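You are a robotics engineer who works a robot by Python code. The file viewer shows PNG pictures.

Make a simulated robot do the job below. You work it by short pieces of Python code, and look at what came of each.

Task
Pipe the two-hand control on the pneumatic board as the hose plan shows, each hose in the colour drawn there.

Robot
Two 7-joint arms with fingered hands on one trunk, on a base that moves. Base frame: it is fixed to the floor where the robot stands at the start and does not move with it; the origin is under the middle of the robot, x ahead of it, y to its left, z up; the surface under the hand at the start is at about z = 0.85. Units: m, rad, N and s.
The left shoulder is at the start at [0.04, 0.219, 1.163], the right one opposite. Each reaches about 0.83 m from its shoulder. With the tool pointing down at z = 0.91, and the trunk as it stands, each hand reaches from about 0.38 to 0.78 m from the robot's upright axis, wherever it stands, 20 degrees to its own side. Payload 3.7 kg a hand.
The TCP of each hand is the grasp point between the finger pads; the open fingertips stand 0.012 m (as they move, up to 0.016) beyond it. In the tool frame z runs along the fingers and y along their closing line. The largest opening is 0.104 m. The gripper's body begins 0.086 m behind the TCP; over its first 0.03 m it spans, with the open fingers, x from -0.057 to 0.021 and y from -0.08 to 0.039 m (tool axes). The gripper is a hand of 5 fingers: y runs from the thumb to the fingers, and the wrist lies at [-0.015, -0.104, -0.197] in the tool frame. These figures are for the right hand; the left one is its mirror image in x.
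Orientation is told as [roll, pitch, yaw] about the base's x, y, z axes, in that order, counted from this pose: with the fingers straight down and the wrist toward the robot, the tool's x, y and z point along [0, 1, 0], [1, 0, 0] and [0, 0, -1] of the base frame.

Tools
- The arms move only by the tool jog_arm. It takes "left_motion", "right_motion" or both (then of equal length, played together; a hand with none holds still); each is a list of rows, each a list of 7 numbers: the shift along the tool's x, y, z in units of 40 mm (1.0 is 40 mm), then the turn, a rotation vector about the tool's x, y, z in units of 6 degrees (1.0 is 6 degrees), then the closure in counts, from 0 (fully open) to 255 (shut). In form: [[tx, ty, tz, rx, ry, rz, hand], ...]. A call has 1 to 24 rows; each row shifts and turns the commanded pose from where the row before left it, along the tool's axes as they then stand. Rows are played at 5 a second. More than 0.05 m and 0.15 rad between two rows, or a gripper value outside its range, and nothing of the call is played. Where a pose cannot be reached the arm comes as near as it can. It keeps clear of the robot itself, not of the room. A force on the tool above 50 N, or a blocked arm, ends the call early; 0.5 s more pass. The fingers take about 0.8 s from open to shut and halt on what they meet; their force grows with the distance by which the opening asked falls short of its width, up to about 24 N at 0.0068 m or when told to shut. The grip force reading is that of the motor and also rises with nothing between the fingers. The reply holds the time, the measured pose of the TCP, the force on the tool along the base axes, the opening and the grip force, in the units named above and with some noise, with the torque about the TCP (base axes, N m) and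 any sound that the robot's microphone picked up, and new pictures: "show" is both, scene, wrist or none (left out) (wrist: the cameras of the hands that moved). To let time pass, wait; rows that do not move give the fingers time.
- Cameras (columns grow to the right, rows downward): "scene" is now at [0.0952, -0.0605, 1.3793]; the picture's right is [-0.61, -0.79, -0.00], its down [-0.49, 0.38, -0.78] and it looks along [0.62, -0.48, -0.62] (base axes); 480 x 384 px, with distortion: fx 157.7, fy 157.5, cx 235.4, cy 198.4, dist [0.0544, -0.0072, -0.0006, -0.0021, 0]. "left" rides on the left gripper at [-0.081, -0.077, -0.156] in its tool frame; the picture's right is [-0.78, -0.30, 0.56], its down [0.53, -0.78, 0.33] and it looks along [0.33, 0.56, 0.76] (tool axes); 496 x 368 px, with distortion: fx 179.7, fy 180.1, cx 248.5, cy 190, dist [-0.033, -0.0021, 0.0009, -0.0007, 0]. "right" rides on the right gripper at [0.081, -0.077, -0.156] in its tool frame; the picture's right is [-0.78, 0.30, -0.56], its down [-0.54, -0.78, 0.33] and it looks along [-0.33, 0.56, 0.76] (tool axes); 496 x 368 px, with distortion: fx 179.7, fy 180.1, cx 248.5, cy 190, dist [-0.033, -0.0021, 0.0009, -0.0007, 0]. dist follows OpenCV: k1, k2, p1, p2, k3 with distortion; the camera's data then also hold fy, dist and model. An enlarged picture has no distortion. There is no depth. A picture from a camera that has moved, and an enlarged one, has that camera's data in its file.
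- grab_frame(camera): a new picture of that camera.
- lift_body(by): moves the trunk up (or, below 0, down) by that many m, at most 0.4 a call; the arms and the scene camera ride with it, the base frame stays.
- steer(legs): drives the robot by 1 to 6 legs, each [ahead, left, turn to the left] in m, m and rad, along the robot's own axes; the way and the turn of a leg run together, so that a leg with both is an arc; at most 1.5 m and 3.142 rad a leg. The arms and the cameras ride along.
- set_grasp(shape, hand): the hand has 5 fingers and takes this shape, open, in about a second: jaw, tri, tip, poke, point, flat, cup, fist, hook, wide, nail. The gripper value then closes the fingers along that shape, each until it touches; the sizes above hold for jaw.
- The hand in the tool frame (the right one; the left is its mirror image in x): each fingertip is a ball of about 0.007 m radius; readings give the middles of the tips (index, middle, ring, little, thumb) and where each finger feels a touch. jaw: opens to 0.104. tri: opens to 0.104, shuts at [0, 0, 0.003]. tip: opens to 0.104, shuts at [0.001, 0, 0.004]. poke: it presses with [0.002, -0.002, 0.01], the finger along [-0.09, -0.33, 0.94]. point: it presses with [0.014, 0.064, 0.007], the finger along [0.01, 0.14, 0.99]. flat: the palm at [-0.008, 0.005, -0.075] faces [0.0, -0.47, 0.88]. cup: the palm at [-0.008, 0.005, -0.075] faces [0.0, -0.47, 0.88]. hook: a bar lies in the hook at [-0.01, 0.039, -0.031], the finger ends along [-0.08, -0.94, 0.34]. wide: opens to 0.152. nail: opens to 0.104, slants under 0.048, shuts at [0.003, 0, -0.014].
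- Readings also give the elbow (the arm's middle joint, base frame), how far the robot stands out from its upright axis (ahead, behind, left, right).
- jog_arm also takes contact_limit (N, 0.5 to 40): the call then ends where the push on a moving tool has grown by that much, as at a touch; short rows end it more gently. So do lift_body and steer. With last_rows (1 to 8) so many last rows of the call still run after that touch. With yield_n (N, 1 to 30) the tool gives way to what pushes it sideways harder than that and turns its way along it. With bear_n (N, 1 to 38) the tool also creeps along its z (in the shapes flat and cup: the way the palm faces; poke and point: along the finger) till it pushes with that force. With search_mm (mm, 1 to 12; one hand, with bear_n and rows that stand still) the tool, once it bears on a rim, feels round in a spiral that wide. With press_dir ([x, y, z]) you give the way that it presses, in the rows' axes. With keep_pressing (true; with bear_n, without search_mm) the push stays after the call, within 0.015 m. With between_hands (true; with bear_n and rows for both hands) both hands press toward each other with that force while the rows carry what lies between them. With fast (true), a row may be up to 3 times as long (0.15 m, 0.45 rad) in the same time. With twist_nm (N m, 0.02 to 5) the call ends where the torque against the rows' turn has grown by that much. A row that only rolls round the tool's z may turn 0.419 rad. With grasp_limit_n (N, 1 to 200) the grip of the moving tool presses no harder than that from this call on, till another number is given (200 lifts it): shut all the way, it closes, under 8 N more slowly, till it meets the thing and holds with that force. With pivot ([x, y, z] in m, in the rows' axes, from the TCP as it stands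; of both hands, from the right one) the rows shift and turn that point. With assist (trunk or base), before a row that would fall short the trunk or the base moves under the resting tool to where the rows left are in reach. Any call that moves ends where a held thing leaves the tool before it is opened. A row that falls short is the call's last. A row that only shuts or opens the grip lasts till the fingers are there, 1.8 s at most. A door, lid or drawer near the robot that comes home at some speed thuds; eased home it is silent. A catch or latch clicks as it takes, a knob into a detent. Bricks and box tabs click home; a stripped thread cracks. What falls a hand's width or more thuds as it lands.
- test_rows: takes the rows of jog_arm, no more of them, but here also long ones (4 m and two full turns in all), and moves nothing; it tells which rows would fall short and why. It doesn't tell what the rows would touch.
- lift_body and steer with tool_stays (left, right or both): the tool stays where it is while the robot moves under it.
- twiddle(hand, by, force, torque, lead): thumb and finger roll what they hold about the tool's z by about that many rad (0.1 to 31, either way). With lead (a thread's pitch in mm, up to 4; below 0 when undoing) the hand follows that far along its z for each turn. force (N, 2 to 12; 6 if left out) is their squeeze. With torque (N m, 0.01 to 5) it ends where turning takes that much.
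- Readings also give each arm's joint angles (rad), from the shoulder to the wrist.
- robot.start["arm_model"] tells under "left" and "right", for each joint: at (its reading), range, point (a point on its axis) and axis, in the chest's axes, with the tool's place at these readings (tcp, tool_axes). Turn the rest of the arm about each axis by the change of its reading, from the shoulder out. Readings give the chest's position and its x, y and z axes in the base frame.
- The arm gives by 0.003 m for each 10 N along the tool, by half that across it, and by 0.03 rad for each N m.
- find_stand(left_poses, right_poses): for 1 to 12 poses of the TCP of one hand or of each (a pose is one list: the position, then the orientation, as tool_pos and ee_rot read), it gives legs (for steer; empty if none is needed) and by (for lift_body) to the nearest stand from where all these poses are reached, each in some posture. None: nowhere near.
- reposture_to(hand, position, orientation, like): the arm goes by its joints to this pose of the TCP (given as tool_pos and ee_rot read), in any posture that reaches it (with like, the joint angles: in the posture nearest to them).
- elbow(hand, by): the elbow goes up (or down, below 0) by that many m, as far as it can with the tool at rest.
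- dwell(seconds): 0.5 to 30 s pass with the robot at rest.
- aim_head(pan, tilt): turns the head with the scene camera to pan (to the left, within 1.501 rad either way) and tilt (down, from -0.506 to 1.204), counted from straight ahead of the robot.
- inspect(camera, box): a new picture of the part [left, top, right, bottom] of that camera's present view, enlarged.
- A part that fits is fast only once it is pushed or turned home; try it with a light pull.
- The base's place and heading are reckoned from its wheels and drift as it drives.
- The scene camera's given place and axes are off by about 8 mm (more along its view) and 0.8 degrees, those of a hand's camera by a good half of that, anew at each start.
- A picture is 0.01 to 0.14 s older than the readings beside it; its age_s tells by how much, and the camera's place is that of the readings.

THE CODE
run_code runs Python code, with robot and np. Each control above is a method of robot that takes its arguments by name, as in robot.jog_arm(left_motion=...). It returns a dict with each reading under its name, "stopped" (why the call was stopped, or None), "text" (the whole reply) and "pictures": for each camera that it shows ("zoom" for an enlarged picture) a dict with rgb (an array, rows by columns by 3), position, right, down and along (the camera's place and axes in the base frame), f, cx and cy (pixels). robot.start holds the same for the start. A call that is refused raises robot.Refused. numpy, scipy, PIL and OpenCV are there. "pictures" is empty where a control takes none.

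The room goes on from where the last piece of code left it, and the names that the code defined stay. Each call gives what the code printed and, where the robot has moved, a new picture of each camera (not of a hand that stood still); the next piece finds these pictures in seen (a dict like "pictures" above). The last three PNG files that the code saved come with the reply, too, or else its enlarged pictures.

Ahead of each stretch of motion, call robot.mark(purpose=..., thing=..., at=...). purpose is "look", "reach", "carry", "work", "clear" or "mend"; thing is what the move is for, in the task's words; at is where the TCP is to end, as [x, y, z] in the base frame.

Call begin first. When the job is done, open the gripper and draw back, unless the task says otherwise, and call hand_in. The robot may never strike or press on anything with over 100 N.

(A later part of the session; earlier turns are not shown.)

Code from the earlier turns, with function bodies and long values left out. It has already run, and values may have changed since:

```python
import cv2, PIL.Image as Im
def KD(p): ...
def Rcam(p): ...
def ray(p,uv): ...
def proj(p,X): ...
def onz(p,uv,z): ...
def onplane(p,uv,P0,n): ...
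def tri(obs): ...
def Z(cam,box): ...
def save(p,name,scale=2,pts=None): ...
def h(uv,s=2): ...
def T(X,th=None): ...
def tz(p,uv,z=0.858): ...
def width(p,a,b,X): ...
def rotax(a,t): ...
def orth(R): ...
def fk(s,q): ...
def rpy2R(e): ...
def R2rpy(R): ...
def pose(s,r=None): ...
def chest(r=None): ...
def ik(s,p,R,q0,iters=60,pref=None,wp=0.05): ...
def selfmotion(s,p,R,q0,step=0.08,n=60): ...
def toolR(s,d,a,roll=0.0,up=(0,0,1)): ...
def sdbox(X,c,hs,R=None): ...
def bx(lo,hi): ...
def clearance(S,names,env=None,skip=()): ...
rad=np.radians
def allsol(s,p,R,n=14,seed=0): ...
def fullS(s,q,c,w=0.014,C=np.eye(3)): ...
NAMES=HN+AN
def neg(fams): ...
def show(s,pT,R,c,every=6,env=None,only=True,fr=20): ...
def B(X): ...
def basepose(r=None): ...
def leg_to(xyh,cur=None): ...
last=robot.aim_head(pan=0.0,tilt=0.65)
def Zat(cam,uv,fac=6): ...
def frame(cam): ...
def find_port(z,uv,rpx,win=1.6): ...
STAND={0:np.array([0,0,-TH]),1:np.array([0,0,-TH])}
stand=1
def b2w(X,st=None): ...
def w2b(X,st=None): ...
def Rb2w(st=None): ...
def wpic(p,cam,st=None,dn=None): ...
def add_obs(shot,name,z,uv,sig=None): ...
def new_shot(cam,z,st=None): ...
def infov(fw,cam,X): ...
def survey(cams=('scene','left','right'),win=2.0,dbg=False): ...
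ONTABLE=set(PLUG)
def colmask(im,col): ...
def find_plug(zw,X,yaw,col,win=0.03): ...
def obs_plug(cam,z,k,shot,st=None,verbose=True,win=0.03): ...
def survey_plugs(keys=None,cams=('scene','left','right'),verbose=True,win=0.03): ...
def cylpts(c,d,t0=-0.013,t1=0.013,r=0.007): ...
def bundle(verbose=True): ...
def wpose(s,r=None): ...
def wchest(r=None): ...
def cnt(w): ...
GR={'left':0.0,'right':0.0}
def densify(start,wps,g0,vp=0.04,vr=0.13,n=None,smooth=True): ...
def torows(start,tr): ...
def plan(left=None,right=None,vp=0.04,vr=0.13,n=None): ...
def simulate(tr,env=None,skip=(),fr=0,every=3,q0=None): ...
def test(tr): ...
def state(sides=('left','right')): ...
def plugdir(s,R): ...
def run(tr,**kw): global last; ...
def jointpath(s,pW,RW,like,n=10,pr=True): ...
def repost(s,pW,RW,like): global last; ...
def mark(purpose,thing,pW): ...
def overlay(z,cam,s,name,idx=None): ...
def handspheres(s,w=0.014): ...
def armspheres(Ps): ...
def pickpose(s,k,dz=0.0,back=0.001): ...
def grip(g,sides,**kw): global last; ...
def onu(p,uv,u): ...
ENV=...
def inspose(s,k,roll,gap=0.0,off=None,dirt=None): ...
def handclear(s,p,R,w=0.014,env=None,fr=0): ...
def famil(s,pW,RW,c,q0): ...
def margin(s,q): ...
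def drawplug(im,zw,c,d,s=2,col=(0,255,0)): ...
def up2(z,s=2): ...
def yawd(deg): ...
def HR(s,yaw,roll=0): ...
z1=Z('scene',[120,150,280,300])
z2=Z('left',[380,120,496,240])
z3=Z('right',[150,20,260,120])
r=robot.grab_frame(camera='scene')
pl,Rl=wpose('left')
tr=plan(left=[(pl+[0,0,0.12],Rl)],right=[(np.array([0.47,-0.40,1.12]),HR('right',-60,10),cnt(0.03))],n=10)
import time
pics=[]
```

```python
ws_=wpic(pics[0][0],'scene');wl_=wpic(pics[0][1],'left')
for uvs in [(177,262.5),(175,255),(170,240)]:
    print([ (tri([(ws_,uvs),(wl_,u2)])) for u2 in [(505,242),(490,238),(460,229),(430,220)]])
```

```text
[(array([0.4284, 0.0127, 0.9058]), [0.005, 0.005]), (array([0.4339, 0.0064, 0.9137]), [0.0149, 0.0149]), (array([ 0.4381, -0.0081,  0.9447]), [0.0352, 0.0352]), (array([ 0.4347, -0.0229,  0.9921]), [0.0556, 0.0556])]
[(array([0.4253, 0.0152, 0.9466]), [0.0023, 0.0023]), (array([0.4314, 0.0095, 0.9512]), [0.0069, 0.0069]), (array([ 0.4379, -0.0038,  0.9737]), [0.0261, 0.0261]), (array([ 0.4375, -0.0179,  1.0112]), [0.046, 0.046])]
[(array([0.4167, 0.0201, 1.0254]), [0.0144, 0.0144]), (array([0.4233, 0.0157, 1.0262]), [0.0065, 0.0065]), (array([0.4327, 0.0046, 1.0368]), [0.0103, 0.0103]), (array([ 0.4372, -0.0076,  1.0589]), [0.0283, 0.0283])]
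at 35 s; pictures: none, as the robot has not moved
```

```python
pl,Rl=wpose('left');mark('mend','blue hose',[0.462,0.15,0.90])
p1=np.array([0.511,-0.24,1.385])
t1=[(pl+(p1-pl)*(i+1)/13,Rl,255.) for i in range(13)]
t2=densify((p1,Rl),[(p1+[0,0.005,-0.04],Rl),([0.505,-0.10,1.2],HR('left',35,5)),([0.482,0.05,1.03],HR('left',70,0)),([0.462,0.17,0.90],HR('left',90,0))],255.,n=22)
simulate({'left':t1+t2},every=4);test({'left':t1})
```

```text
left 0 [ 2.34  1.01 -1.65  1.58  2.22 -1.05 -0.83] el [0.16 0.28 1.35] e 0.0 (0.2875, 'wall', 'elbow')
  left 4 [ 2.36  0.83 -1.68  1.61  2.15 -0.92 -0.65] el [0.19 0.24 1.38] e 0.0 (0.3156, 'plan', 'ttip')
  left 8 [ 2.37  0.63 -1.72  1.56  2.08 -0.81 -0.49] el [0.21 0.19 1.41] e 0.0 (0.3111, 'plan', 'ttip')
  left 12 [ 2.37  0.4  -1.74  1.44  2.04 -0.75 -0.38] el [0.24 0.13 1.44] e 0.0 (0.3071, 'plan', 'ttip')
  left 16 [ 2.45  0.5  -1.99  1.74  1.79 -0.6  -0.06] el [0.21 0.16 1.44] e 0.0 (0.2406, 'plan', 'itip')
  left 20 [ 2.54  0.53 -2.27  1.98  1.37 -0.64  0.46] el [0.19 0.17 1.45] e 0.0 (0.1861, 'plan', 'itip')
  left 24 [ 2.44  0.58 -2.42  2.14  0.99 -0.87  0.94] el [0.21 0.18 1.42] e 0.0 (0.1494, 'plan', 'itip')
  left 28 [ 2.24  0.63 -2.54  2.15  0.78 -1.09  1.24] el [0.24 0.2  1.37] e 0.0 (0.1076, 'plan', 'mPIP')
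  left 32 [ 1.95  0.79 -2.55  2.04  0.57 -1.2   1.37] el [0.24 0.24 1.29] e 0.0 (0.066, 'table', 'ttip')
  left 34 [ 1.87  0.82 -2.55  1.98  0.53 -1.2   1.41] el [0.24 0.25 1.27] e 0.0 (0.0395, 'table', 'ttip')
left worst (0.0395, 'table', 'ttip', 34)
every row is in reach
left fingertips at the last pose, as now bent (base frame): [[0.416, -0.395, 1.384], [0.393, -0.362, 1.433], [0.404, -0.357, 1.447], [0.411, -0.354, 1.457], [0.418, -0.374, 1.379]]
at 36 s; pictures: scene
```

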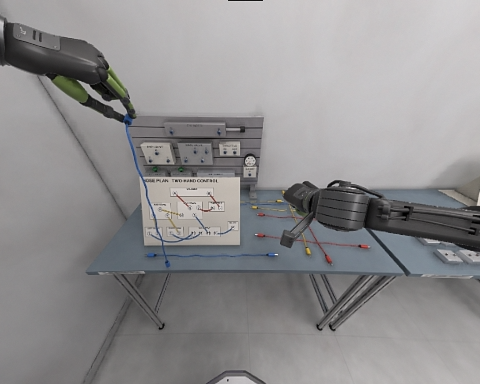

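```python
run({'left':t1})
if not last['stopped']:
    run(plan(left=[(p1+[0,0.005,-0.04],Rl),([0.505,-0.10,1.2],HR('left',35,5)),([0.482,0.05,1.03],HR('left',70,0)),([0.462,0.18,0.90],HR('left',90,0))],n=22))
state()
save(Z('scene',[120,215,280,300]),'a.png');save(Zat('left',(248,222),6),'b.png')
```

```text
STOPPED stopped in row 1 (left hand): the held thing left the tool; the commanded pose is now the measured one
left p [0.478  0.0294 1.3788] d [ 0.9843  0.1749 -0.0238] F [-0.3  0.  -0.3] w 0.0 gf 9.5 
   q [ 2.33  1.05 -1.63  1.56  2.24 -1.1  -0.87] el [0.151 0.285 1.344] (0.2802, 'wall', 'elbow')
right p [ 0.471  -0.3983  1.1197] d [ 0.4995 -0.8663 -0.0048] F [-0.3  0.7 -0.7] w 0.0284 gf 0.1 
   q [ 1.68  0.93 -1.51  2.32  0.72 -1.5   0.72] el [ 0.237 -0.661  1.248] (0.3202, 'plan', 'flange')
t 38.5 chest [-0.011  -0.2034  1.2237] stopped stopped in row 1 (left hand): the held thing left the tool; the commanded pose is now the measured one {}
at 39 s; pictures: scene, left, a.png, b.png
```

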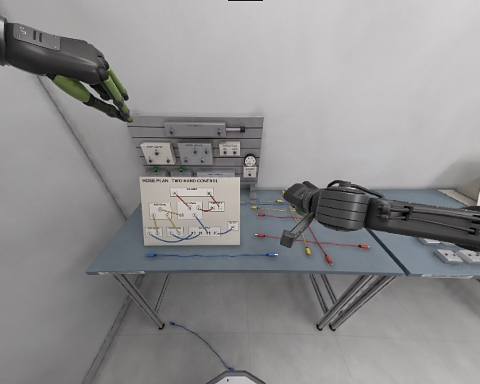

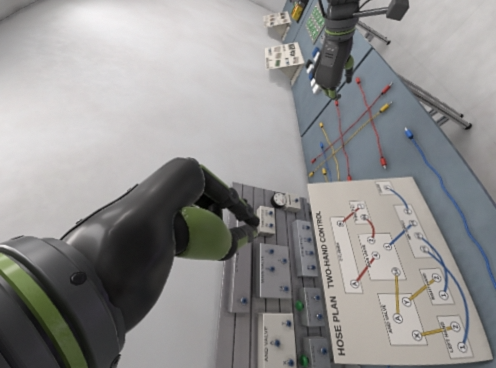

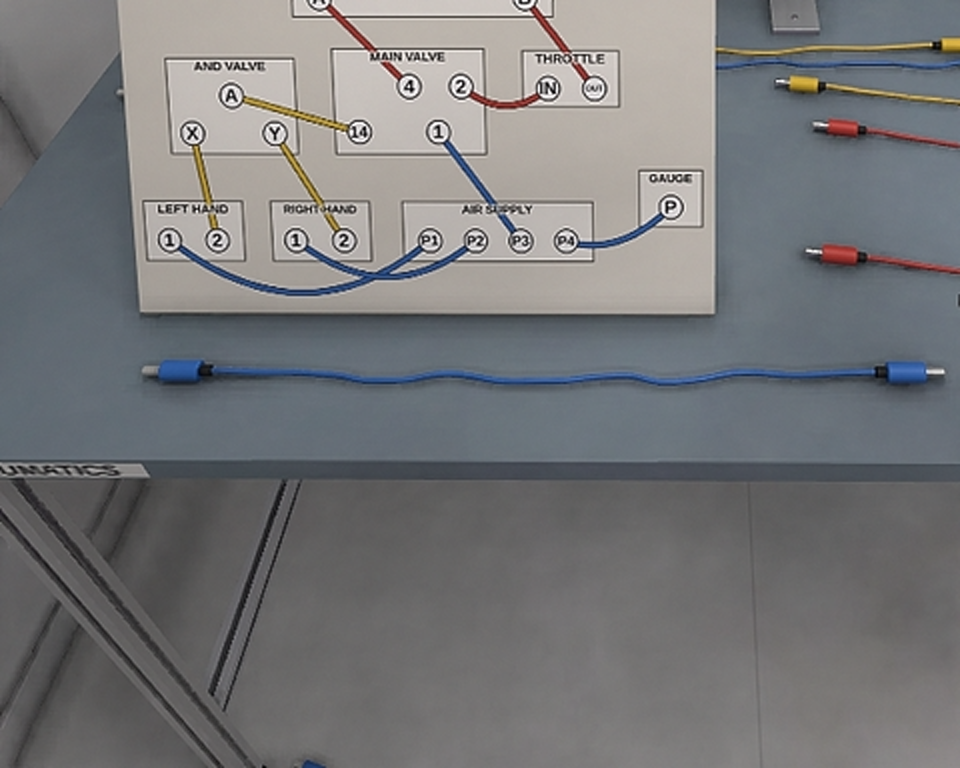

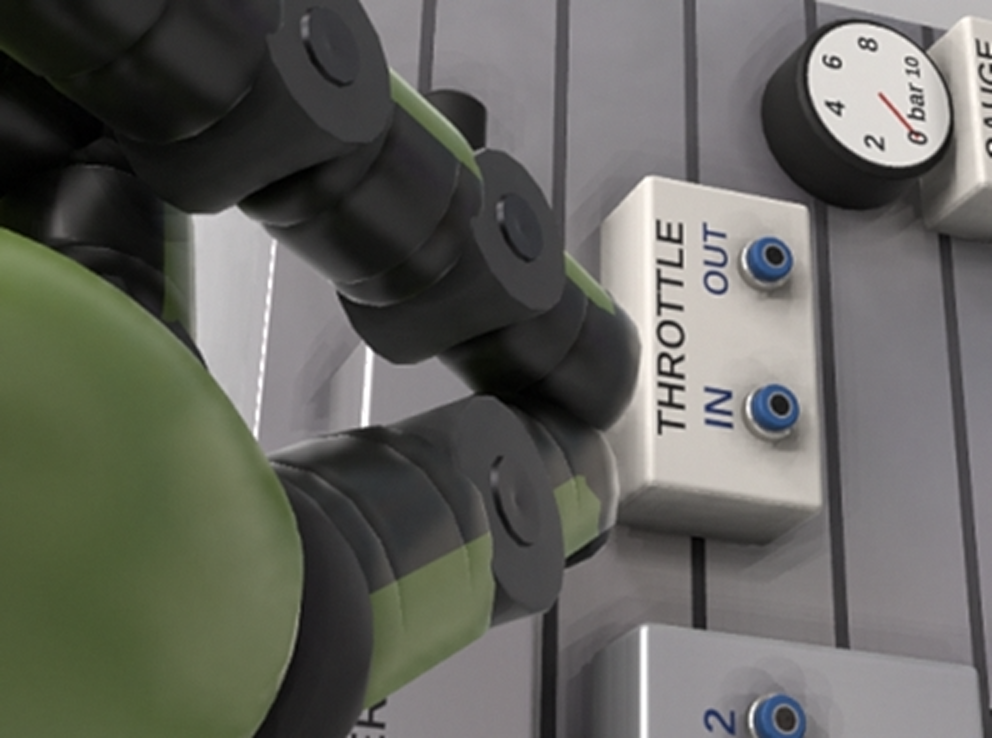

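```python
print(last['text'])
z1=Z('scene',[155,300,260,384]);save(z1,'a.png')
zw=wpic(z1,'scene')
f=wpic(frame('scene'),'scene')
for uv in [(172,323),(190,331),(205,342),(218,355),(231,369)]: print(uv,onz(f,uv,0.007))
```

```text
t: 38.5
left_tool_pos: [0.4634, -0.1155, 1.3788]
left_ee_rot: [0.586, -0.293, -1.685]
left_contact_force: [-0.3, 0.1, -0.3]
left_torque: [-0.03, -0.03, 0.02]
left_grip_width: 0.0
left_gripper_force: 9.5
left_shape: tip
left_fingertips: [[-0.0065, 0.0022, 0.0045], [0.0083, -0.0022, -0.0597], [0.0251, -0.005, -0.0656], [0.0373, -0.0044, -0.0703], [-0.0005, -0.0052, 0.003]]
left_joint angles: [2.334, 1.047, -1.632, 1.56, 2.239, -1.096, -0.873]
left_elbow: [0.2248, 0.2247, 1.3447]
right_tool_pos: [0.3314, -0.5224, 1.1197]
right_ee_rot: [-0.606, -0.177, 0.225]
right_contact_force: [-0.1, 0.8, -0.7]
right_torque: [0.0, 0.01, 0.02]
right_grip_width: 0.0284
right_gripper_force: 0.1
right_shape: tip
right_fingertips: [[0.0004, 0.0211, 0.004], [-0.0086, -0.0035, -0.0468], [-0.0254, -0.0071, -0.0554], [-0.0361, -0.0087, -0.0625], [0.0001, -0.0226, 0.0027]]
right_joint angles: [1.677, 0.934, -1.508, 2.318, 0.723, -1.504, 0.721]
right_elbow: [0.0278, -0.7037, 1.2498]
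left joints allow a turn about the tool's z of: [2.094, -3.84]
trunk travel left (down, up): [-0.462, 0.01]
robot x, y, heading: [-0.0735, -0.1928, -0.281]
stands out: [0.518, 0.296, 0.55, 0.525]
chest position: [-0.0723, -0.1949, 1.2237]
chest axes: [[0.9594, -0.2821, -0.0021], [0.2821, 0.9594, -0.0005], [0.0022, -0.0001, 1.0]]
head pan, tilt: [0.0, 0.649]
heard: thud, thud, thud, thud
stopped in row 1 (left hand): the held thing left the tool; the commanded pose is now the measured one
(172, 323) [0.4959 0.2647 0.007 ]
(190, 331) [0.4496 0.1233 0.007 ]
(205, 342) [0.3924 0.0082 0.007 ]
(218, 355) [ 0.3316 -0.0856  0.007 ]
(231, 369) [ 0.2729 -0.1709  0.007 ]
at 39 s; pictures: a.png
```

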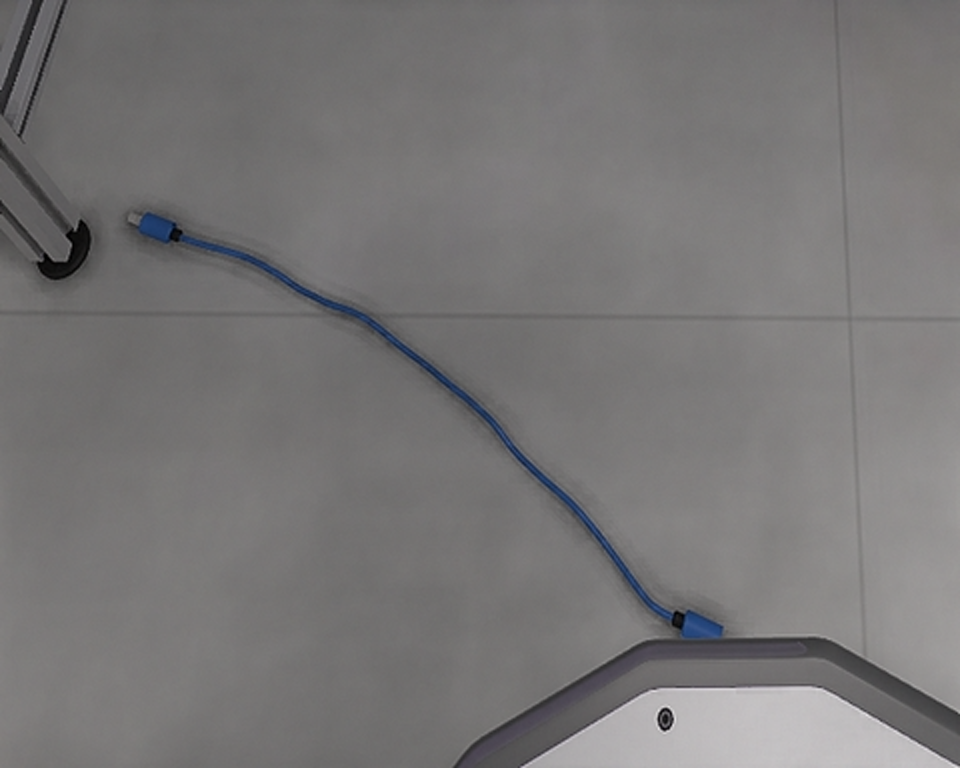

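```python
X,yw,e1,e2=find_plug(wpic(Zat('scene',(231,369),6),'scene'),np.array([0.273,-0.171,0.007]),rad(-100),'b');print(X,np.degrees(yw),e1,e2)
FL=X.copy();FY=yw
Rf=toolR('right',[np.cos(yw),np.sin(yw),0],0.0)
pf=FL+[0,0,0.004]
r_=robot.find_stand(right_poses=[w2b(pf).tolist()+R2rpy(Rb2w().T@Rf).tolist()]);print(r_['text'])
for hd,cu,cv in [(60,-0.19,-0.12),(70,-0.19,-0.14),(60,-0.18,-0.10),(80,-0.19,-0.18)]:
    C=rotax([0,0,1],rad(hd));c=np.array([cu,cv,0.765]);print(hd,cu,cv,'plug in robot frame',C.T@(pf-c))
    for f in allsol('right',C.T@(pf-c),C.T@Rf,12):
        if np.median([q[5] for q in f])>0: continue
        for q in f[::12]:
            Ps=fk('right',q)[2];print('    ',np.round(q,2),'el',np.round(Ps[3],2),'wr',np.round(Ps[5],2))
```

```text
[ 0.2724 -0.1741  0.007 ] -97.26355007325012 0.0016356491222528852 -0.0017445731011220774
legs: None
by: None
60 -0.19 -0.12 plug in robot frame [ 0.1843 -0.4275 -0.754 ]
     [ 0.48  0.44 -2.53  0.8   0.31 -0.77 -2.98] el [ 0.16 -0.34 -0.26] wr [ 0.13 -0.34 -0.56]
     [ 0.27  0.58 -1.87  0.8  -0.01 -0.81  2.97] el [ 0.11 -0.37 -0.27] wr [ 0.13 -0.34 -0.56]
     [-0.01  0.55 -1.1   0.8  -0.35 -0.76  2.6 ] el [ 0.05 -0.37 -0.28] wr [ 0.13 -0.34 -0.56]
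     [-0.2   0.36 -0.36  0.8  -0.71 -0.62  2.22] el [-0.   -0.32 -0.3 ] wr [ 0.13 -0.34 -0.56]
     [-0.21  0.08  0.35  0.8  -1.06 -0.38  1.83] el [-0.01 -0.25 -0.31] wr [ 0.13 -0.34 -0.56]
     [-0.03 -0.12  1.04  0.8  -1.27 -0.11  1.35] el [ 0.04 -0.2  -0.32] wr [ 0.13 -0.34 -0.56]
     [ 0.04 -0.16  1.26  0.8  -0.75 -0.03  0.62] el [ 0.06 -0.19 -0.31] wr [ 0.13 -0.34 -0.56]
     [ 0.06 -0.16  1.3   0.8  -0.09 -0.02 -0.08] el [ 0.06 -0.19 -0.31] wr [ 0.13 -0.34 -0.56]
     [ 0.07 -0.17  1.34  0.8   0.57 -0.02 -0.77] el [ 0.07 -0.18 -0.31] wr [ 0.13 -0.34 -0.56]
     [ 0.12 -0.17  1.46  0.8   1.18 -0.06 -1.49] el [ 0.08 -0.18 -0.31] wr [ 0.13 -0.34 -0.56]
     [ 0.35 -0.12  2.09  0.8   1.14 -0.31 -2.05] el [ 0.14 -0.2  -0.3 ] wr [ 0.13 -0.34 -0.56]
70 -0.19 -0.14 plug in robot frame [ 0.1261 -0.4462 -0.754 ]
     [ 0.41  0.48 -2.51  0.82  0.35 -0.78 -2.85] el [ 0.14 -0.35 -0.27] wr [ 0.09 -0.35 -0.56]
     [ 0.09  0.62 -1.57  0.82 -0.08 -0.83  2.97] el [ 0.06 -0.39 -0.27] wr [ 0.09 -0.35 -0.56]
     [-0.19  0.53 -0.81  0.82 -0.43 -0.76  2.6 ] el [ 0.   -0.37 -0.28] wr [ 0.09 -0.35 -0.56]
     [-0.32  0.28 -0.09  0.82 -0.78 -0.59  2.21] el [-0.04 -0.3  -0.29] wr [ 0.09 -0.35 -0.56]
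     [-0.24  0.    0.61  0.82 -1.12 -0.33  1.81] el [-0.02 -0.23 -0.31] wr [ 0.09 -0.35 -0.56]
     [-0.04 -0.15  1.24  0.82 -1.16 -0.08  1.24] el [ 0.03 -0.19 -0.32] wr [ 0.09 -0.35 -0.56]
     [ 0.01 -0.16  1.37  0.82 -0.56 -0.03  0.52] el [ 0.05 -0.19 -0.32] wr [ 0.09 -0.35 -0.56]
     [ 0.03 -0.16  1.42  0.82  0.09 -0.03 -0.18] el [ 0.05 -0.19 -0.32] wr [ 0.09 -0.35 -0.56]
     [ 0.05 -0.17  1.47  0.82  0.74 -0.04 -0.88] el [ 0.06 -0.18 -0.31] wr [ 0.09 -0.35 -0.56]
     [ 0.15 -0.16  1.73  0.82  1.23 -0.13 -1.61] el [ 0.08 -0.19 -0.31] wr [ 0.09 -0.35 -0.56]
60 -0.18 -0.1 plug in robot frame [ 0.162  -0.4289 -0.754 ]
     [ 0.44  0.47 -2.5   0.82  0.25 -0.81 -2.95] el [ 0.15 -0.35 -0.27] wr [ 0.11 -0.34 -0.56]
     [ 0.18  0.6  -1.73  0.82 -0.11 -0.83  2.95] el [ 0.09 -0.38 -0.27] wr [ 0.11 -0.34 -0.56]
     [-0.1   0.55 -0.97  0.82 -0.45 -0.75  2.59] el [ 0.02 -0.37 -0.28] wr [ 0.11 -0.34 -0.56]
     [-0.27  0.32 -0.23  0.82 -0.8  -0.58  2.2 ] el [-0.02 -0.31 -0.3 ] wr [ 0.11 -0.34 -0.56]
     [-0.24  0.04  0.47  0.82 -1.13 -0.32  1.79] el [-0.02 -0.24 -0.31] wr [ 0.11 -0.34 -0.56]
     [-0.07 -0.14  1.07  0.82 -1.13 -0.07  1.21] el [ 0.03 -0.19 -0.32] wr [ 0.11 -0.34 -0.56]
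     [-0.03 -0.16  1.19  0.82 -0.52 -0.03  0.48] el [ 0.04 -0.19 -0.32] wr [ 0.11 -0.34 -0.56]
     [-0.01 -0.16  1.24  0.82  0.14 -0.03 -0.22] el [ 0.04 -0.18 -0.32] wr [ 0.11 -0.34 -0.56]
     [ 0.01 -0.17  1.29  0.83  0.79 -0.04 -0.92] el [ 0.05 -0.18 -0.31] wr [ 0.11 -0.34 -0.56]
     [ 0.13 -0.18  1.59  0.82  1.23 -0.15 -1.64] el [ 0.08 -0.18 -0.31] wr [ 0.11 -0.34 -0.56]
     [ 0.39 -0.08  2.3   0.82  1.01 -0.42 -2.1 ] el [ 0.15 -0.21 -0.3 ] wr [ 0.11 -0.34 -0.56]
80 -0.19 -0.18 plug in robot frame [ 0.0861 -0.4544 -0.754 ]
     [ 0.37  0.49 -2.5   0.83  0.44 -0.77 -2.76] el [ 0.13 -0.36 -0.27] wr [ 0.07 -0.35 -0.56]
     [-0.36  0.32 -0.16  0.83 -0.66 -0.67  2.35] el [-0.05 -0.31 -0.29] wr [ 0.07 -0.35 -0.56]
     [-0.3   0.03  0.54  0.83 -1.01 -0.43  1.95] el [-0.04 -0.24 -0.31] wr [ 0.07 -0.35 -0.56]
     [-0.08 -0.14  1.24  0.83 -1.26 -0.15  1.5 ] el [ 0.02 -0.19 -0.32] wr [ 0.07 -0.35 -0.56]
     [ 0.03 -0.17  1.53  0.83 -0.81 -0.03  0.78] el [ 0.05 -0.19 -0.32] wr [ 0.07 -0.35 -0.56]
     [ 0.05 -0.17  1.59  0.83 -0.16 -0.02  0.08] el [ 0.06 -0.19 -0.31] wr [ 0.07 -0.35 -0.56]
     [ 0.07 -0.17  1.63  0.83  0.5  -0.03 -0.62] el [ 0.06 -0.19 -0.31] wr [ 0.07 -0.35 -0.56]
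     [ 0.11 -0.16  1.73  0.83  1.12 -0.06 -1.33] el [ 0.07 -0.19 -0.31] wr [ 0.07 -0.35 -0.56]
     [ 0.32 -0.06  2.31  0.83  1.16 -0.3  -1.93] el [ 0.13 -0.21 -0.3 ] wr [ 0.07 -0.35 -0.56]
at 39 s; pictures: scene, 204_zoom.png
```

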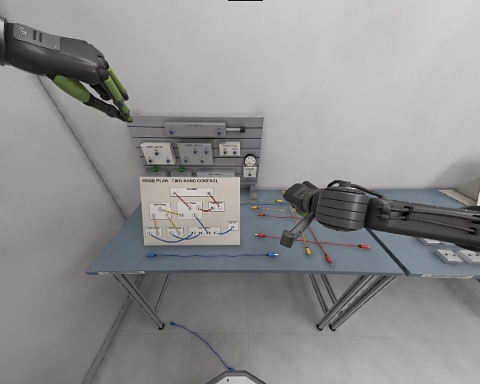

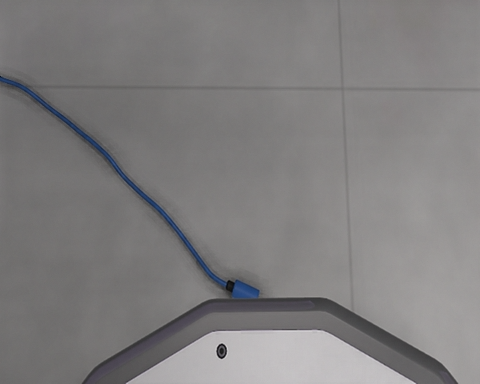

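```python
c,C=chest()
for rel in [(0.18,-0.43),(0.05,-0.46),(0.28,-0.36)]:
  for z in (0.011,0.05,0.12):
    for yawr in (-157,-110):
        Rr2=C@toolR('right',yawd(yawr),0.0);P=c+C@np.array([rel[0],rel[1],0]);P[2]=z
        r_=robot.find_stand(right_poses=[P.tolist()+R2rpy(Rr2).tolist()]);print(rel,z,yawr,r_['text'].replace('\n',' '))
```

```text
(0.18, -0.43) 0.011 -157 legs: None by: None
(0.18, -0.43) 0.011 -110 legs: None by: None
(0.18, -0.43) 0.05 -157 legs: None by: None
(0.18, -0.43) 0.05 -110 legs: None by: None
(0.18, -0.43) 0.12 -157 legs: [[0.075, -0.075, 0.0]] by: -0.4
(0.18, -0.43) 0.12 -110 legs: [[0.0, -0.15, 0.0]] by: -0.4
(0.05, -0.46) 0.011 -157 legs: None by: None
(0.05, -0.46) 0.011 -110 legs: None by: None
(0.05, -0.46) 0.05 -157 legs: None by: None
(0.05, -0.46) 0.05 -110 legs: None by: None
(0.05, -0.46) 0.12 -157 legs: [[0.0, -0.075, 0.0]] by: -0.4
(0.05, -0.46) 0.12 -110 legs: [[-0.075, -0.15, 0.0]] by: -0.4
(0.28, -0.36) 0.011 -157 legs: None by: None
(0.28, -0.36) 0.011 -110 legs: None by: None
(0.28, -0.36) 0.05 -157 legs: None by: None
(0.28, -0.36) 0.05 -110 legs: None by: None
(0.28, -0.36) 0.12 -157 legs: [[0.15, 0.0, 0.0]] by: -0.4
(0.28, -0.36) 0.12 -110 legs: [[0.075, -0.075, 0.0]] by: -0.4
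at 39 s; pictures: scene
```

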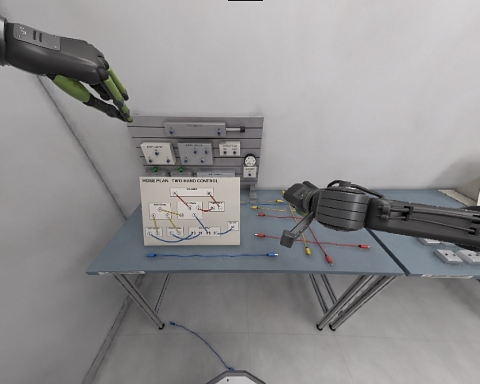

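```python
for rel in [(0.18,-0.43),(0.10,-0.40),(0.2,-0.33)]:
  for z in (0.06,0.073,0.09):
    for yawr,ln in ((-157,0),(-110,0),(-157,20)):
        Rr2=C@toolR('right',yawd(yawr),rad(ln));P=c+C@np.array([rel[0],rel[1],0]);P[2]=z
        r_=robot.find_stand(right_poses=[P.tolist()+R2rpy(Rr2).tolist()]);print(rel,z,yawr,ln,r_['text'].replace('\n',' '))
```

```text
(0.18, -0.43) 0.06 -157 0 legs: [[0.075, 0.0, 0.0]] by: -0.4
(0.18, -0.43) 0.06 -110 0 legs: [[0.0, -0.075, 0.0]] by: -0.4
(0.18, -0.43) 0.06 -157 20 legs: [[0.15, 0.0, 0.0]] by: -0.4
(0.18, -0.43) 0.073 -157 0 legs: [[0.0, -0.075, 0.0]] by: -0.4
(0.18, -0.43) 0.073 -110 0 legs: [[0.0, -0.075, 0.0]] by: -0.4
(0.18, -0.43) 0.073 -157 20 legs: [[0.075, 0.0, 0.0]] by: -0.4
(0.18, -0.43) 0.09 -157 0 legs: [[0.0, -0.075, 0.0]] by: -0.4
(0.18, -0.43) 0.09 -110 0 legs: [[0.0, -0.075, 0.0]] by: -0.4
(0.18, -0.43) 0.09 -157 20 legs: [[0.075, 0.0, 0.0]] by: -0.4
(0.1, -0.4) 0.06 -157 0 legs: [] by: -0.4
(0.1, -0.4) 0.06 -110 0 legs: [[0.0, -0.075, 0.0]] by: -0.4
(0.1, -0.4) 0.06 -157 20 legs: [] by: -0.4
(0.1, -0.4) 0.073 -157 0 legs: [] by: -0.4
(0.1, -0.4) 0.073 -110 0 legs: [[0.0, -0.075, 0.0]] by: -0.4
(0.1, -0.4) 0.073 -157 20 legs: [] by: -0.4
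(0.1, -0.4) 0.09 -157 0 legs: [] by: -0.4
(0.1, -0.4) 0.09 -110 0 legs: [[0.0, -0.075, 0.0]] by: -0.4
(0.1, -0.4) 0.09 -157 20 legs: [] by: -0.4
(0.2, -0.33) 0.06 -157 0 legs: [[0.075, 0.075, 0.0]] by: -0.4
(0.2, -0.33) 0.06 -110 0 legs: [] by: -0.4
(0.2, -0.33) 0.06 -157 20 legs: [[0.075, 0.075, 0.0], [0.0, 0.0, 0.262]] by: -0.4
(0.2, -0.33) 0.073 -157 0 legs: [[0.075, 0.075, 0.0]] by: -0.4
(0.2, -0.33) 0.073 -110 0 legs: [] by: -0.4
(0.2, -0.33) 0.073 -157 20 legs: [[0.0, 0.0, 0.262]] by: -0.4
(0.2, -0.33) 0.09 -157 0 legs: [] by: -0.4
(0.2, -0.33) 0.09 -110 0 legs: [] by: -0.4
(0.2, -0.33) 0.09 -157 20 legs: [[0.15, 0.075, 0.0]] by: -0.4
at 39 s; pictures: scene
```

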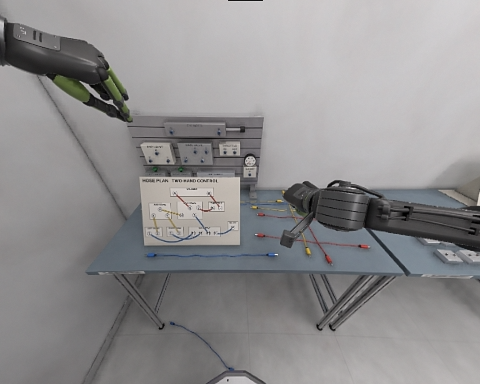

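```python
def drive(*targets,**kw):
    """targets: (u,v,heading) of the robot in the world frame"""
    global last,stand
    c,C=wchest();cur=np.array([c[0],c[1],np.arctan2(C[1,0],C[0,0])]);legs=[]
    for t in targets: legs.append(leg_to(t,cur));cur=np.array(t)
    print('legs',np.round(legs,3));last=robot.steer(legs=legs,**kw)
    STAND[stand+1]=STAND[stand].copy();stand+=1
    c,C=wchest();print('at',c,np.arctan2(C[1,0],C[0,0]),last['stopped'])
OBS_KEEP=None
for k in ('Bl','Br'): ONTABLE.discard(k)
mark('mend','blue hose',FL)
drive((-0.06,-0.203,0.011),(-0.164,-0.081,rad(65)))
state()
c,C=wchest();print(C.T@(FL-c))
Rf=toolR('right',yawd(np.degrees(FY)),0.0)
qf,e=jointpath('right',FL+[0,0,0.004+0.462+0.09],Rf,[-0.2,0.5,-0.8,1.0,-0.45,-0.76,2.5]);print(e)
```

```text
legs [[-0.049  0.001 -0.   ]
 [-0.022  0.168  1.123]]
at [-0.1687 -0.0749  1.2231] 1.123003732281319 None
left p [-0.159   0.4659  1.3797] d [ 0.2823  0.959  -0.0248] F [ 0.1 -0.3 -0.2] w 0.0 gf 9.9 
   q [ 2.33  1.05 -1.63  1.56  2.24 -1.1  -0.87] el [-0.535  0.287  1.343] (0.1598, 'wall', 'flange')
right p [0.221  0.2698 1.1186] d [ 0.998   0.0639 -0.0028] F [ 0.3 -0.2  0.5] w 0.0284 gf 0.2 
   q [ 1.68  0.93 -1.51  2.32  0.72 -1.51  0.72] el [ 0.351 -0.055  1.247] (0.289, 'plan', 'elbow')
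t 42.5 chest [-0.1687 -0.0749  1.2231] stopped None {}
[ 0.1041 -0.4411 -1.2157]
[ 1.68  0.93 -1.51  2.32  0.72 -1.51  0.72] [0.22 0.32 1.12] el [ 0.35 -0.06  1.25] (0.289, 'plan', 'elbow')
[ 1.46  0.92 -1.43  2.23  0.61 -1.46  0.9 ] [0.23 0.34 1.08] el [ 0.35 -0.05  1.2 ] (0.2685, 'plan', 'elbow')
[ 1.24  0.91 -1.35  2.15  0.5  -1.41  1.08] [0.25 0.35 1.02] el [ 0.35 -0.06  1.16] (0.2382, 'table', 'itip')
[ 1.03  0.9  -1.27  2.06  0.39 -1.36  1.26] [0.27 0.34 0.96] el [ 0.34 -0.07  1.12] (0.1819, 'table', 'itip')
[ 0.81  0.89 -1.19  1.97  0.28 -1.31  1.44] [0.29 0.32 0.88] el [ 0.32 -0.09  1.08] (0.132, 'table', 'lPIP')
[ 0.59  0.87 -1.12  1.89  0.17 -1.26  1.62] [0.31 0.28 0.81] el [ 0.31 -0.12  1.05] (0.0973, 'table', 'lPIP')
[ 0.38  0.86 -1.04  1.8   0.06 -1.21  1.8 ] [0.32 0.22 0.74] el [ 0.29 -0.15  1.02] (0.0862, 'table', 'iPIP')
[ 0.16  0.85 -0.96  1.72 -0.05 -1.16  1.98] [0.33 0.14 0.67] el [ 0.27 -0.19  1.01] (0.112, 'table', 'palm2')
[-0.05  0.84 -0.88  1.63 -0.16 -1.11  2.16] [0.33 0.05 0.62] el [ 0.25 -0.23  1.  ] (0.1411, 'table', 'palm1')
[-0.27  0.83 -0.8   1.54 -0.27 -1.06  2.34] [ 0.33 -0.06  0.58] el [ 0.23 -0.27  1.  ] (0.1703, 'table', 'palm1')
[-0.49  0.81 -0.72  1.46 -0.38 -1.01  2.52] [ 0.32 -0.18  0.56] el [ 0.2  -0.31  1.02] (0.1915, 'table', 'palm1')
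3.037426899990979e-07
at 42 s; pictures: scene, right, left
```

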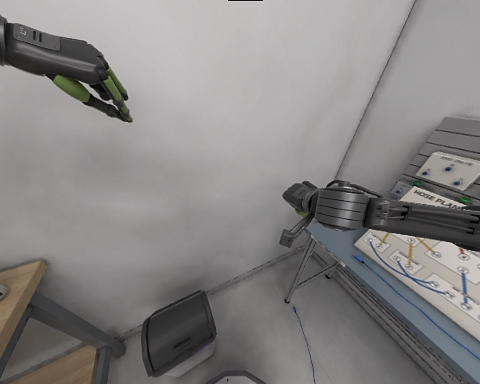

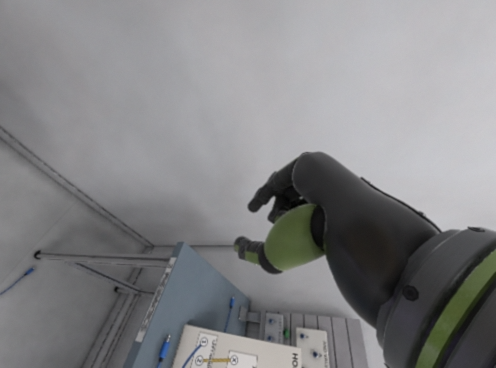

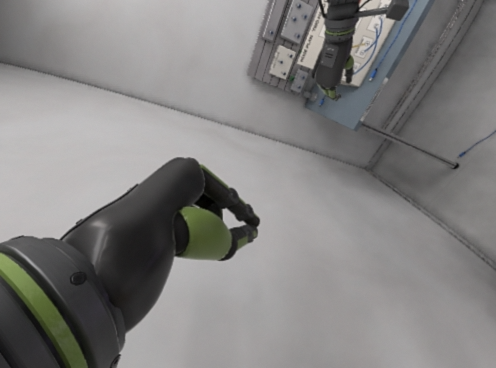

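```python
f=wpic(frame('scene'),'scene')
print('leg foot',onz(f,(120,352),0.0))
for zt in (0.7,0.75,0.8,0.85,0.9): print(zt,onz(f,(47,261),zt),onz(f,(0,368),zt),onz(f,(0,274),zt))
print('bin',[onz(f,uv,0.35) for uv in [(203,291),(217,335),(152,377),(141,325)]])
save(Z('scene',[0,230,192,384]),'a.png')
```

```text
leg foot [-0.681   0.5893  0.    ]
0.7 [-0.751  0.862  0.7  ] [-0.7321  0.4465  0.7   ] [-0.9073  0.8718  0.7   ]
0.75 [-0.7088  0.8059  0.75  ] [-0.6911  0.4182  0.75  ] [-0.8545  0.8151  0.75  ]
0.8 [-0.6665  0.7497  0.8   ] [-0.6501  0.3899  0.8   ] [-0.8018  0.7583  0.8   ]
0.85 [-0.6242  0.6936  0.85  ] [-0.6091  0.3616  0.85  ] [-0.7491  0.7015  0.85  ]
0.9 [-0.582   0.6375  0.9   ] [-0.5681  0.3333  0.9   ] [-0.6963  0.6447  0.9   ]
bin [array([-0.1077,  0.5329,  0.35  ]), array([-0.101 ,  0.2933,  0.35  ]), array([-0.4102,  0.2932,  0.35  ]), array([-0.4562,  0.522 ,  0.35  ])]
at 42 s; pictures: a.png
```

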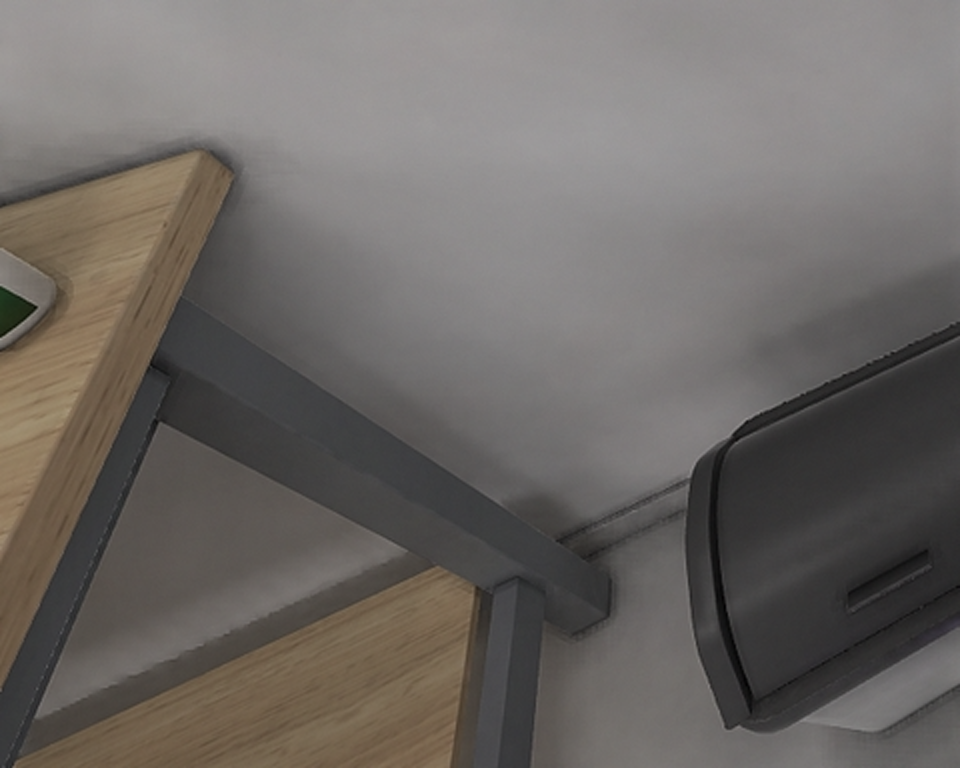

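```python
ENV2=dict(ENV);ENV2['wood']=bx([-1.5,-0.1,0],[-0.56,0.63,0.92]);ENV2['bin']=bx([-0.47,0.27,0],[-0.09,0.63,0.45])
c,C=wchest()
pL=c+C@np.array([0.42,0.12,-0.09]);RL=C@HR('left',70,0)
qL,e=jointpath('left',pL,RL,[1.3,0.5,-1.6,2.0,0.7,-1.5,0.9],5);print(e)
for dz in (0,-0.2,-0.35,-0.462):
    print(dz,clearance(fullS('left',qL,c+[0,0,dz],0.02,C)[0],NAMES,ENV2),clearance(fullS('right',qf,c+[0,0,dz],0.02,C)[0],NAMES,ENV2))
```

```text
[ 2.33  1.05 -1.63  1.56  2.24 -1.1  -0.87] [-0.11  0.46  1.39] el [-0.53  0.29  1.34] (0.1381, 'wall', 'lDIP')
[ 2.22  0.93 -1.59  1.69  1.99 -1.27 -0.5 ] [-0.09  0.44  1.28] el [-0.5   0.31  1.35] (0.1572, 'wall', 'lPIP')
[ 2.1   0.82 -1.56  1.83  1.75 -1.45 -0.13] [-0.09  0.42  1.2 ] el [-0.46  0.33  1.34] (0.1708, 'wall', 'lPIP')
[ 1.98  0.71 -1.52  1.96  1.5  -1.63  0.25] [-0.09  0.42  1.15] el [-0.42  0.35  1.33] (0.1848, 'wall', 'lPIP')
[ 1.87  0.6  -1.48  2.09  1.26 -1.81  0.62] [-0.08  0.41  1.13] el [-0.38  0.36  1.3 ] (0.203, 'wall', 'elbow')
[ 1.75  0.48 -1.44  2.23  1.01 -1.99  0.99] [-0.06  0.39  1.13] el [-0.34  0.37  1.28] (0.1955, 'wall', 'elbow')
8.155630401681324e-06
0 (0.1955, 'wall', 'elbow') (0.1915, 'table', 'palm1')
-0.2 (0.181, 'wood', 'upper') (0.1568, 'table', 'elbow')
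-0.35 (0.1505, 'wood', 'elbow') (0.2047, 'table', 'elbow')
-0.462 (0.1504, 'wood', 'elbow') (0.2804, 'table', 'upper')
at 42 s; pictures: none, as the robot has not moved
```

```python
pL=c+C@np.array([0.45,0.10,-0.07]);RL=C@HR('left',45,0)
qL,e=jointpath('left',pL,RL,[1.6,0.5,-1.6,2.0,1.0,-1.5,0.6],2);print(e)
print([clearance(fullS('left',qL,c+[0,0,dz],0.02,C)[0],NAMES,ENV2) for dz in (0,-0.3,-0.462)])
repost('left',pL,RL,qL)
repost('right',FL+[0,0,0.004+0.462+0.09],Rf,qf)
last=robot.set_grasp(shape='tri',hand='right');GR['right']=0.
state();print(last['right_fingertips'])
c,C=wchest()
cl=[clearance(fullS(s,last[s+'_joint angles'],c+[0,0,dz],0.06,C)[0],NAMES,ENV2) for dz in (-0.2,-0.3,-0.462) for s in ('left','right')];print(cl)
if min(x[0] for x in cl)>0.06:
    last=robot.lift_body(by=-0.4,contact_limit=10) if False else robot.lift_body(by=-0.36)
    state();print(last['text'])
```

```text
[ 2.33  1.05 -1.63  1.56  2.24 -1.1  -0.87] [-0.11  0.46  1.39] el [-0.53  0.29  1.34] (0.1381, 'wall', 'lDIP')
[ 2.07  0.84 -1.54  1.89  1.64 -1.33 -0.15] [-0.07  0.43  1.21] el [-0.47  0.33  1.33] (0.1692, 'wall', 'lPIP')
[ 1.81  0.64 -1.45  2.22  1.04 -1.56  0.58] [-0.02  0.39  1.15] el [-0.39  0.36  1.29] (0.2008, 'wall', 'elbow')
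1.816196755006269e-07
[(0.2008, 'wall', 'elbow'), (0.1139, 'wood', 'elbow'), (0.1001, 'wood', 'elbow')]
left p [-0.0638  0.373   1.1533] d [-0.3318  0.9433 -0.0019] F [-0.2  0.2 -0.2] w 0.0 gf 10.4 
   q [ 1.8   0.65 -1.44  2.22  1.04 -1.56  0.57] el [-0.398  0.361  1.288] (0.2036, 'wall', 'elbow')
right p [ 0.2741 -0.1742  0.5628] d [-0.1017 -0.8105 -0.5768] F [-1.1  0.1 -1.1] w 0.0997 gf 0.1 
   q [-0.51  0.79 -0.68  1.46 -0.4  -1.    2.49] el [ 0.197 -0.32   1.015] (0.2022, 'table', 'fore')
t 51.2 chest [-0.1687 -0.0776  1.2235] stopped None {}
[[0.0086, 0.0572, 0.0032], [-0.0089, 0.054, 0.0037], [-0.0254, -0.0071, -0.0554], [-0.0361, -0.0087, -0.0625], [0.0002, -0.0587, 0.002]]
[(0.1684, 'wood', 'elbow'), (0.1632, 'table', 'elbow'), (0.1108, 'wood', 'elbow'), (0.1861, 'table', 'elbow'), (0.0972, 'wood', 'elbow'), (0.2846, 'table', 'upper')]
left p [-0.0656  0.3719  0.7937] d [-0.3328  0.943   0.0001] F [-0.6  0.3  0.6] w 0.0 gf 10.0 
   q [ 1.8   0.65 -1.43  2.22  1.03 -1.57  0.56] el [-0.398  0.362  0.927] (0.2026, 'wall', 'elbow')
right p [ 0.2714 -0.1752  0.2034] d [-0.1017 -0.8105 -0.5768] F [-0.2  0.8  0.9] w 0.1008 gf 0.1 
   q [-0.52  0.79 -0.66  1.47 -0.4  -1.    2.48] el [ 0.195 -0.321  0.656] (0.2172, 'table', 'elbow')
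t 56.2 chest [-0.1691 -0.077   0.8642] stopped None {}
t: 56.2
left_tool_pos: [0.044, 0.3712, 0.7937]
left_ee_rot: [0.611, 0.004, 0.042]
left_contact_force: [-0.5, 0.5, 0.6]
left_torque: [0.01, 0.02, 0.03]
left_grip_width: 0.0
left_gripper_force: 10.0
left_shape: tip
left_fingertips: [[-0.0065, 0.0022, 0.0045], [0.0083, -0.0022, -0.0597], [0.025, -0.0045, -0.0658], [0.0373, -0.0044, -0.0703], [-0.0005, -0.0052, 0.003]]
left_joint angles: [1.796, 0.646, -1.429, 2.22, 1.035, -1.567, 0.564]
left_elbow: [-0.2781, 0.4537, 0.9245]
right_tool_pos: [0.206, -0.2506, 0.2034]
right_ee_rot: [0.004, 0.0, -0.422]
right_contact_force: [0.0, 0.8, 0.9]
right_torque: [0.0, -0.02, 0.01]
right_grip_width: 0.1008
right_gripper_force: 0.1
right_shape: tri
right_fingertips: [[0.0088, 0.058, 0.0019], [-0.0092, 0.0593, 0.0045], [-0.0254, -0.0071, -0.0554], [-0.0361, -0.0087, -0.0625], [0.0005, -0.06, 0.0026]]
right_joint angles: [-0.52, 0.791, -0.663, 1.468, -0.405, -0.998, 2.48]
right_elbow: [0.0922, -0.3678, 0.6556]
trunk travel left (down, up): [-0.102, 0.37]
robot x, y, heading: [-0.1875, -0.0263, 0.831]
stands out: [0.478, 0.463, 0.459, 0.518]
chest position: [-0.1865, -0.0277, 0.8642]
chest axes: [[0.678, 0.7351, 0.0009], [-0.7351, 0.678, 0.0009], [0.0, -0.0013, 1.0]]
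head pan, tilt: [0.0, 0.649]
at 56 s; pictures: scene, right, left
```

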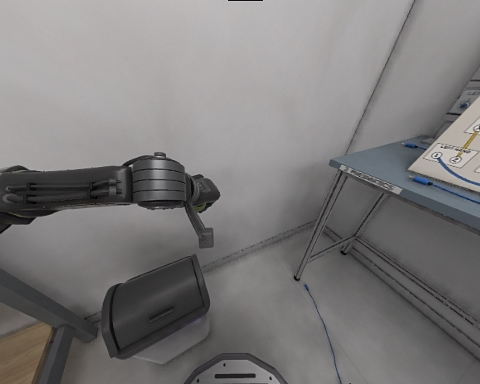

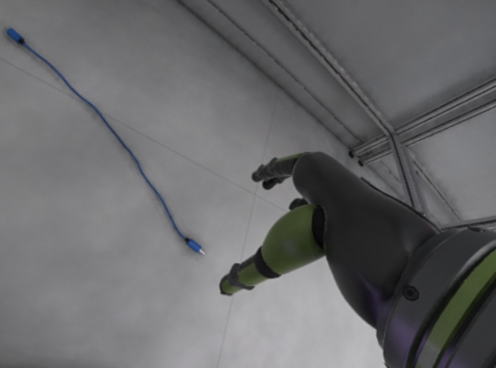

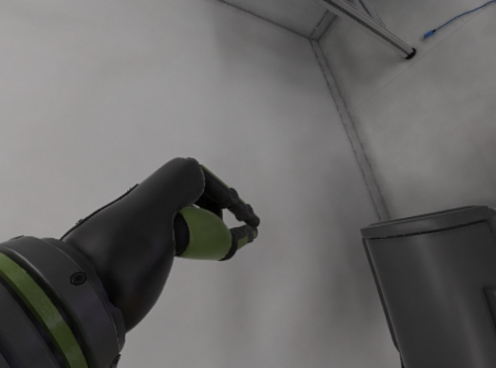

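```python
def locate(cam,X,yaw,col,fac=5,win=0.04,name=None):
    f=wpic(frame(cam),cam);z=Zat(cam,proj(f,X),fac);zw=wpic(z,cam);r_=find_plug(zw,X,yaw,col,win)
    if r_ is None:
        if name: save(z,name)
        print(cam,'not found');return None
    print(cam,r_[0],round(np.degrees(r_[1]),1),'rms',round(r_[2]*1e3,2),'size',round(r_[3]*1e3,2))
    if name: Im.fromarray(drawplug(up2(z),zw,r_[0],yawd(np.degrees(r_[1])))).save(name)
    return r_+(zw,proj(zw,r_[0]))
o1=locate('right',FL,FY,'b')
last=robot.lift_body(by=-0.10);state(['right'])
o2=locate('right',FL,FY,'b',name='a.png')
print(tri([(o1[4],o1[5]),(o2[4],o2[5])]))
```

```text
right [ 0.2698 -0.1801  0.007 ] -109.0 rms 0.13 size -0.08
right p [ 0.2716 -0.1742  0.104 ] d [-0.1017 -0.8105 -0.5768] F [ 0.2  0.3 -0.5] w 0.1008 gf 0.1 
   q [-0.52  0.79 -0.67  1.46 -0.4  -1.    2.48] el [ 0.195 -0.322  0.556] (0.2847, 'table', 'upper')
t 58.0 chest [-0.1699 -0.0788  0.7641] stopped None {}
right [ 0.2696 -0.179   0.007 ] -108.8 rms 0.15 size 0.01
(array([ 0.2714, -0.1822, -0.0009]), [0.0002, 0.0002])
at 58 s; pictures: scene, right, left, a.png
```

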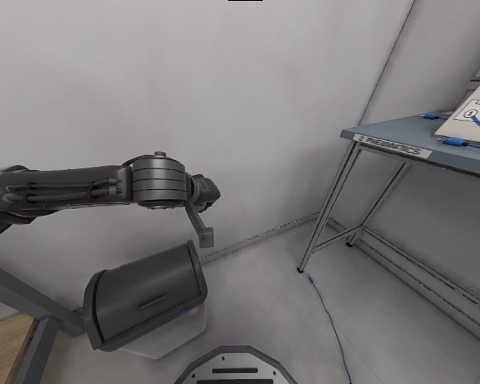

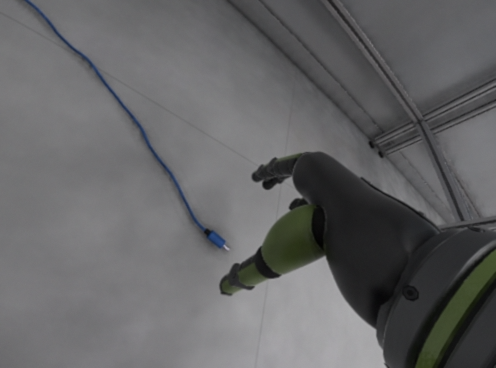

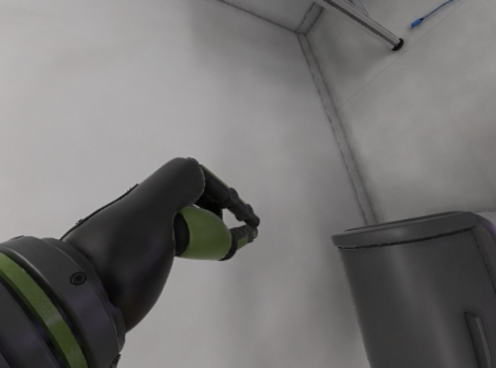

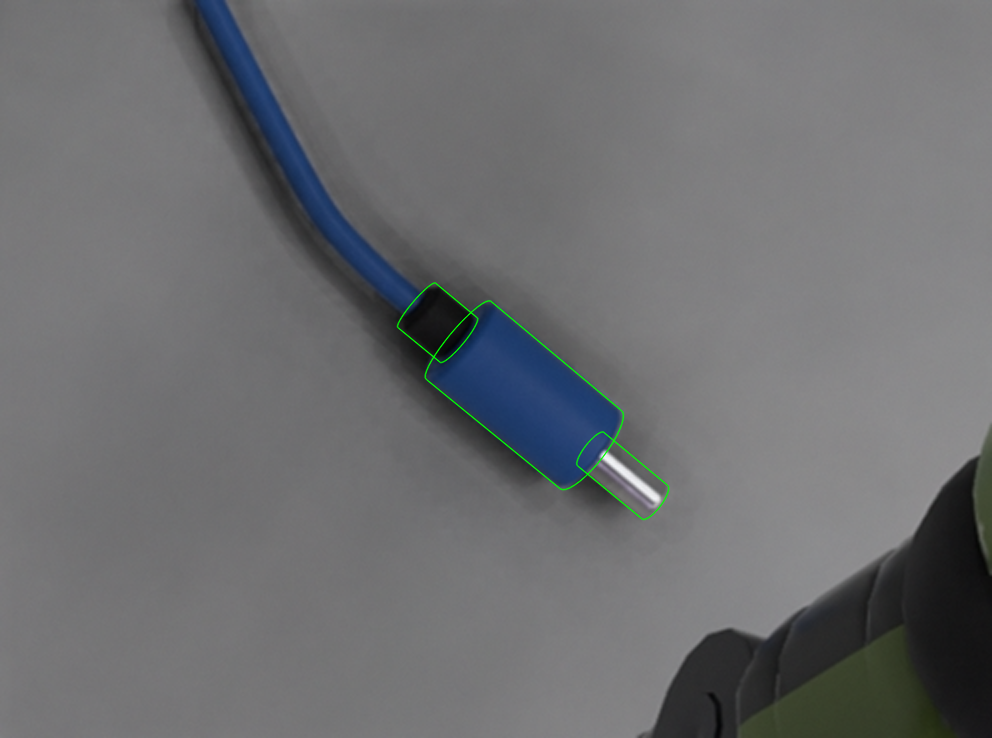

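```python
FL=o2[0].copy();FY=o2[1];Rf=toolR('right',yawd(np.degrees(FY)),0.0)
tr=plan(right=[(FL+[0,0,0.025],Rf,cnt(0.028))],n=6);test(tr)
run(tr);state(['right'])
o3=locate('right',FL,FY,'b',name='a.png');print(last['right_fingertips'])
```

```text
every row is in reach
right fingertips at the last pose, as now bent (base frame): [[0.256, -0.281, 0.029], [0.246, -0.296, 0.027], [0.184, -0.27, 0.086], [0.175, -0.279, 0.093], [0.155, -0.219, 0.029]]
right p [ 0.269  -0.1787  0.0318] d [-0.2627 -0.7765 -0.5728] F [-0.1 -1.   0. ] w 0.0327 gf 6.3 
   q [-0.35  0.55 -0.64  1.05 -0.4  -0.88  2.54] el [ 0.15  -0.276  0.5  ] (0.3179, 'table', 'upper')
t 59.8 chest [-0.17   -0.0787  0.7641] stopped None {}
right [ 0.2693 -0.1801  0.007 ] -108.8 rms 0.23 size -0.03
[[0.0097, 0.0204, 0.0046], [-0.0091, 0.0189, 0.0034], [-0.0254, -0.0073, -0.0563], [-0.0358, -0.0085, -0.0616], [0.0, -0.026, 0.003]]
at 60 s; pictures: scene, right, a.png
```

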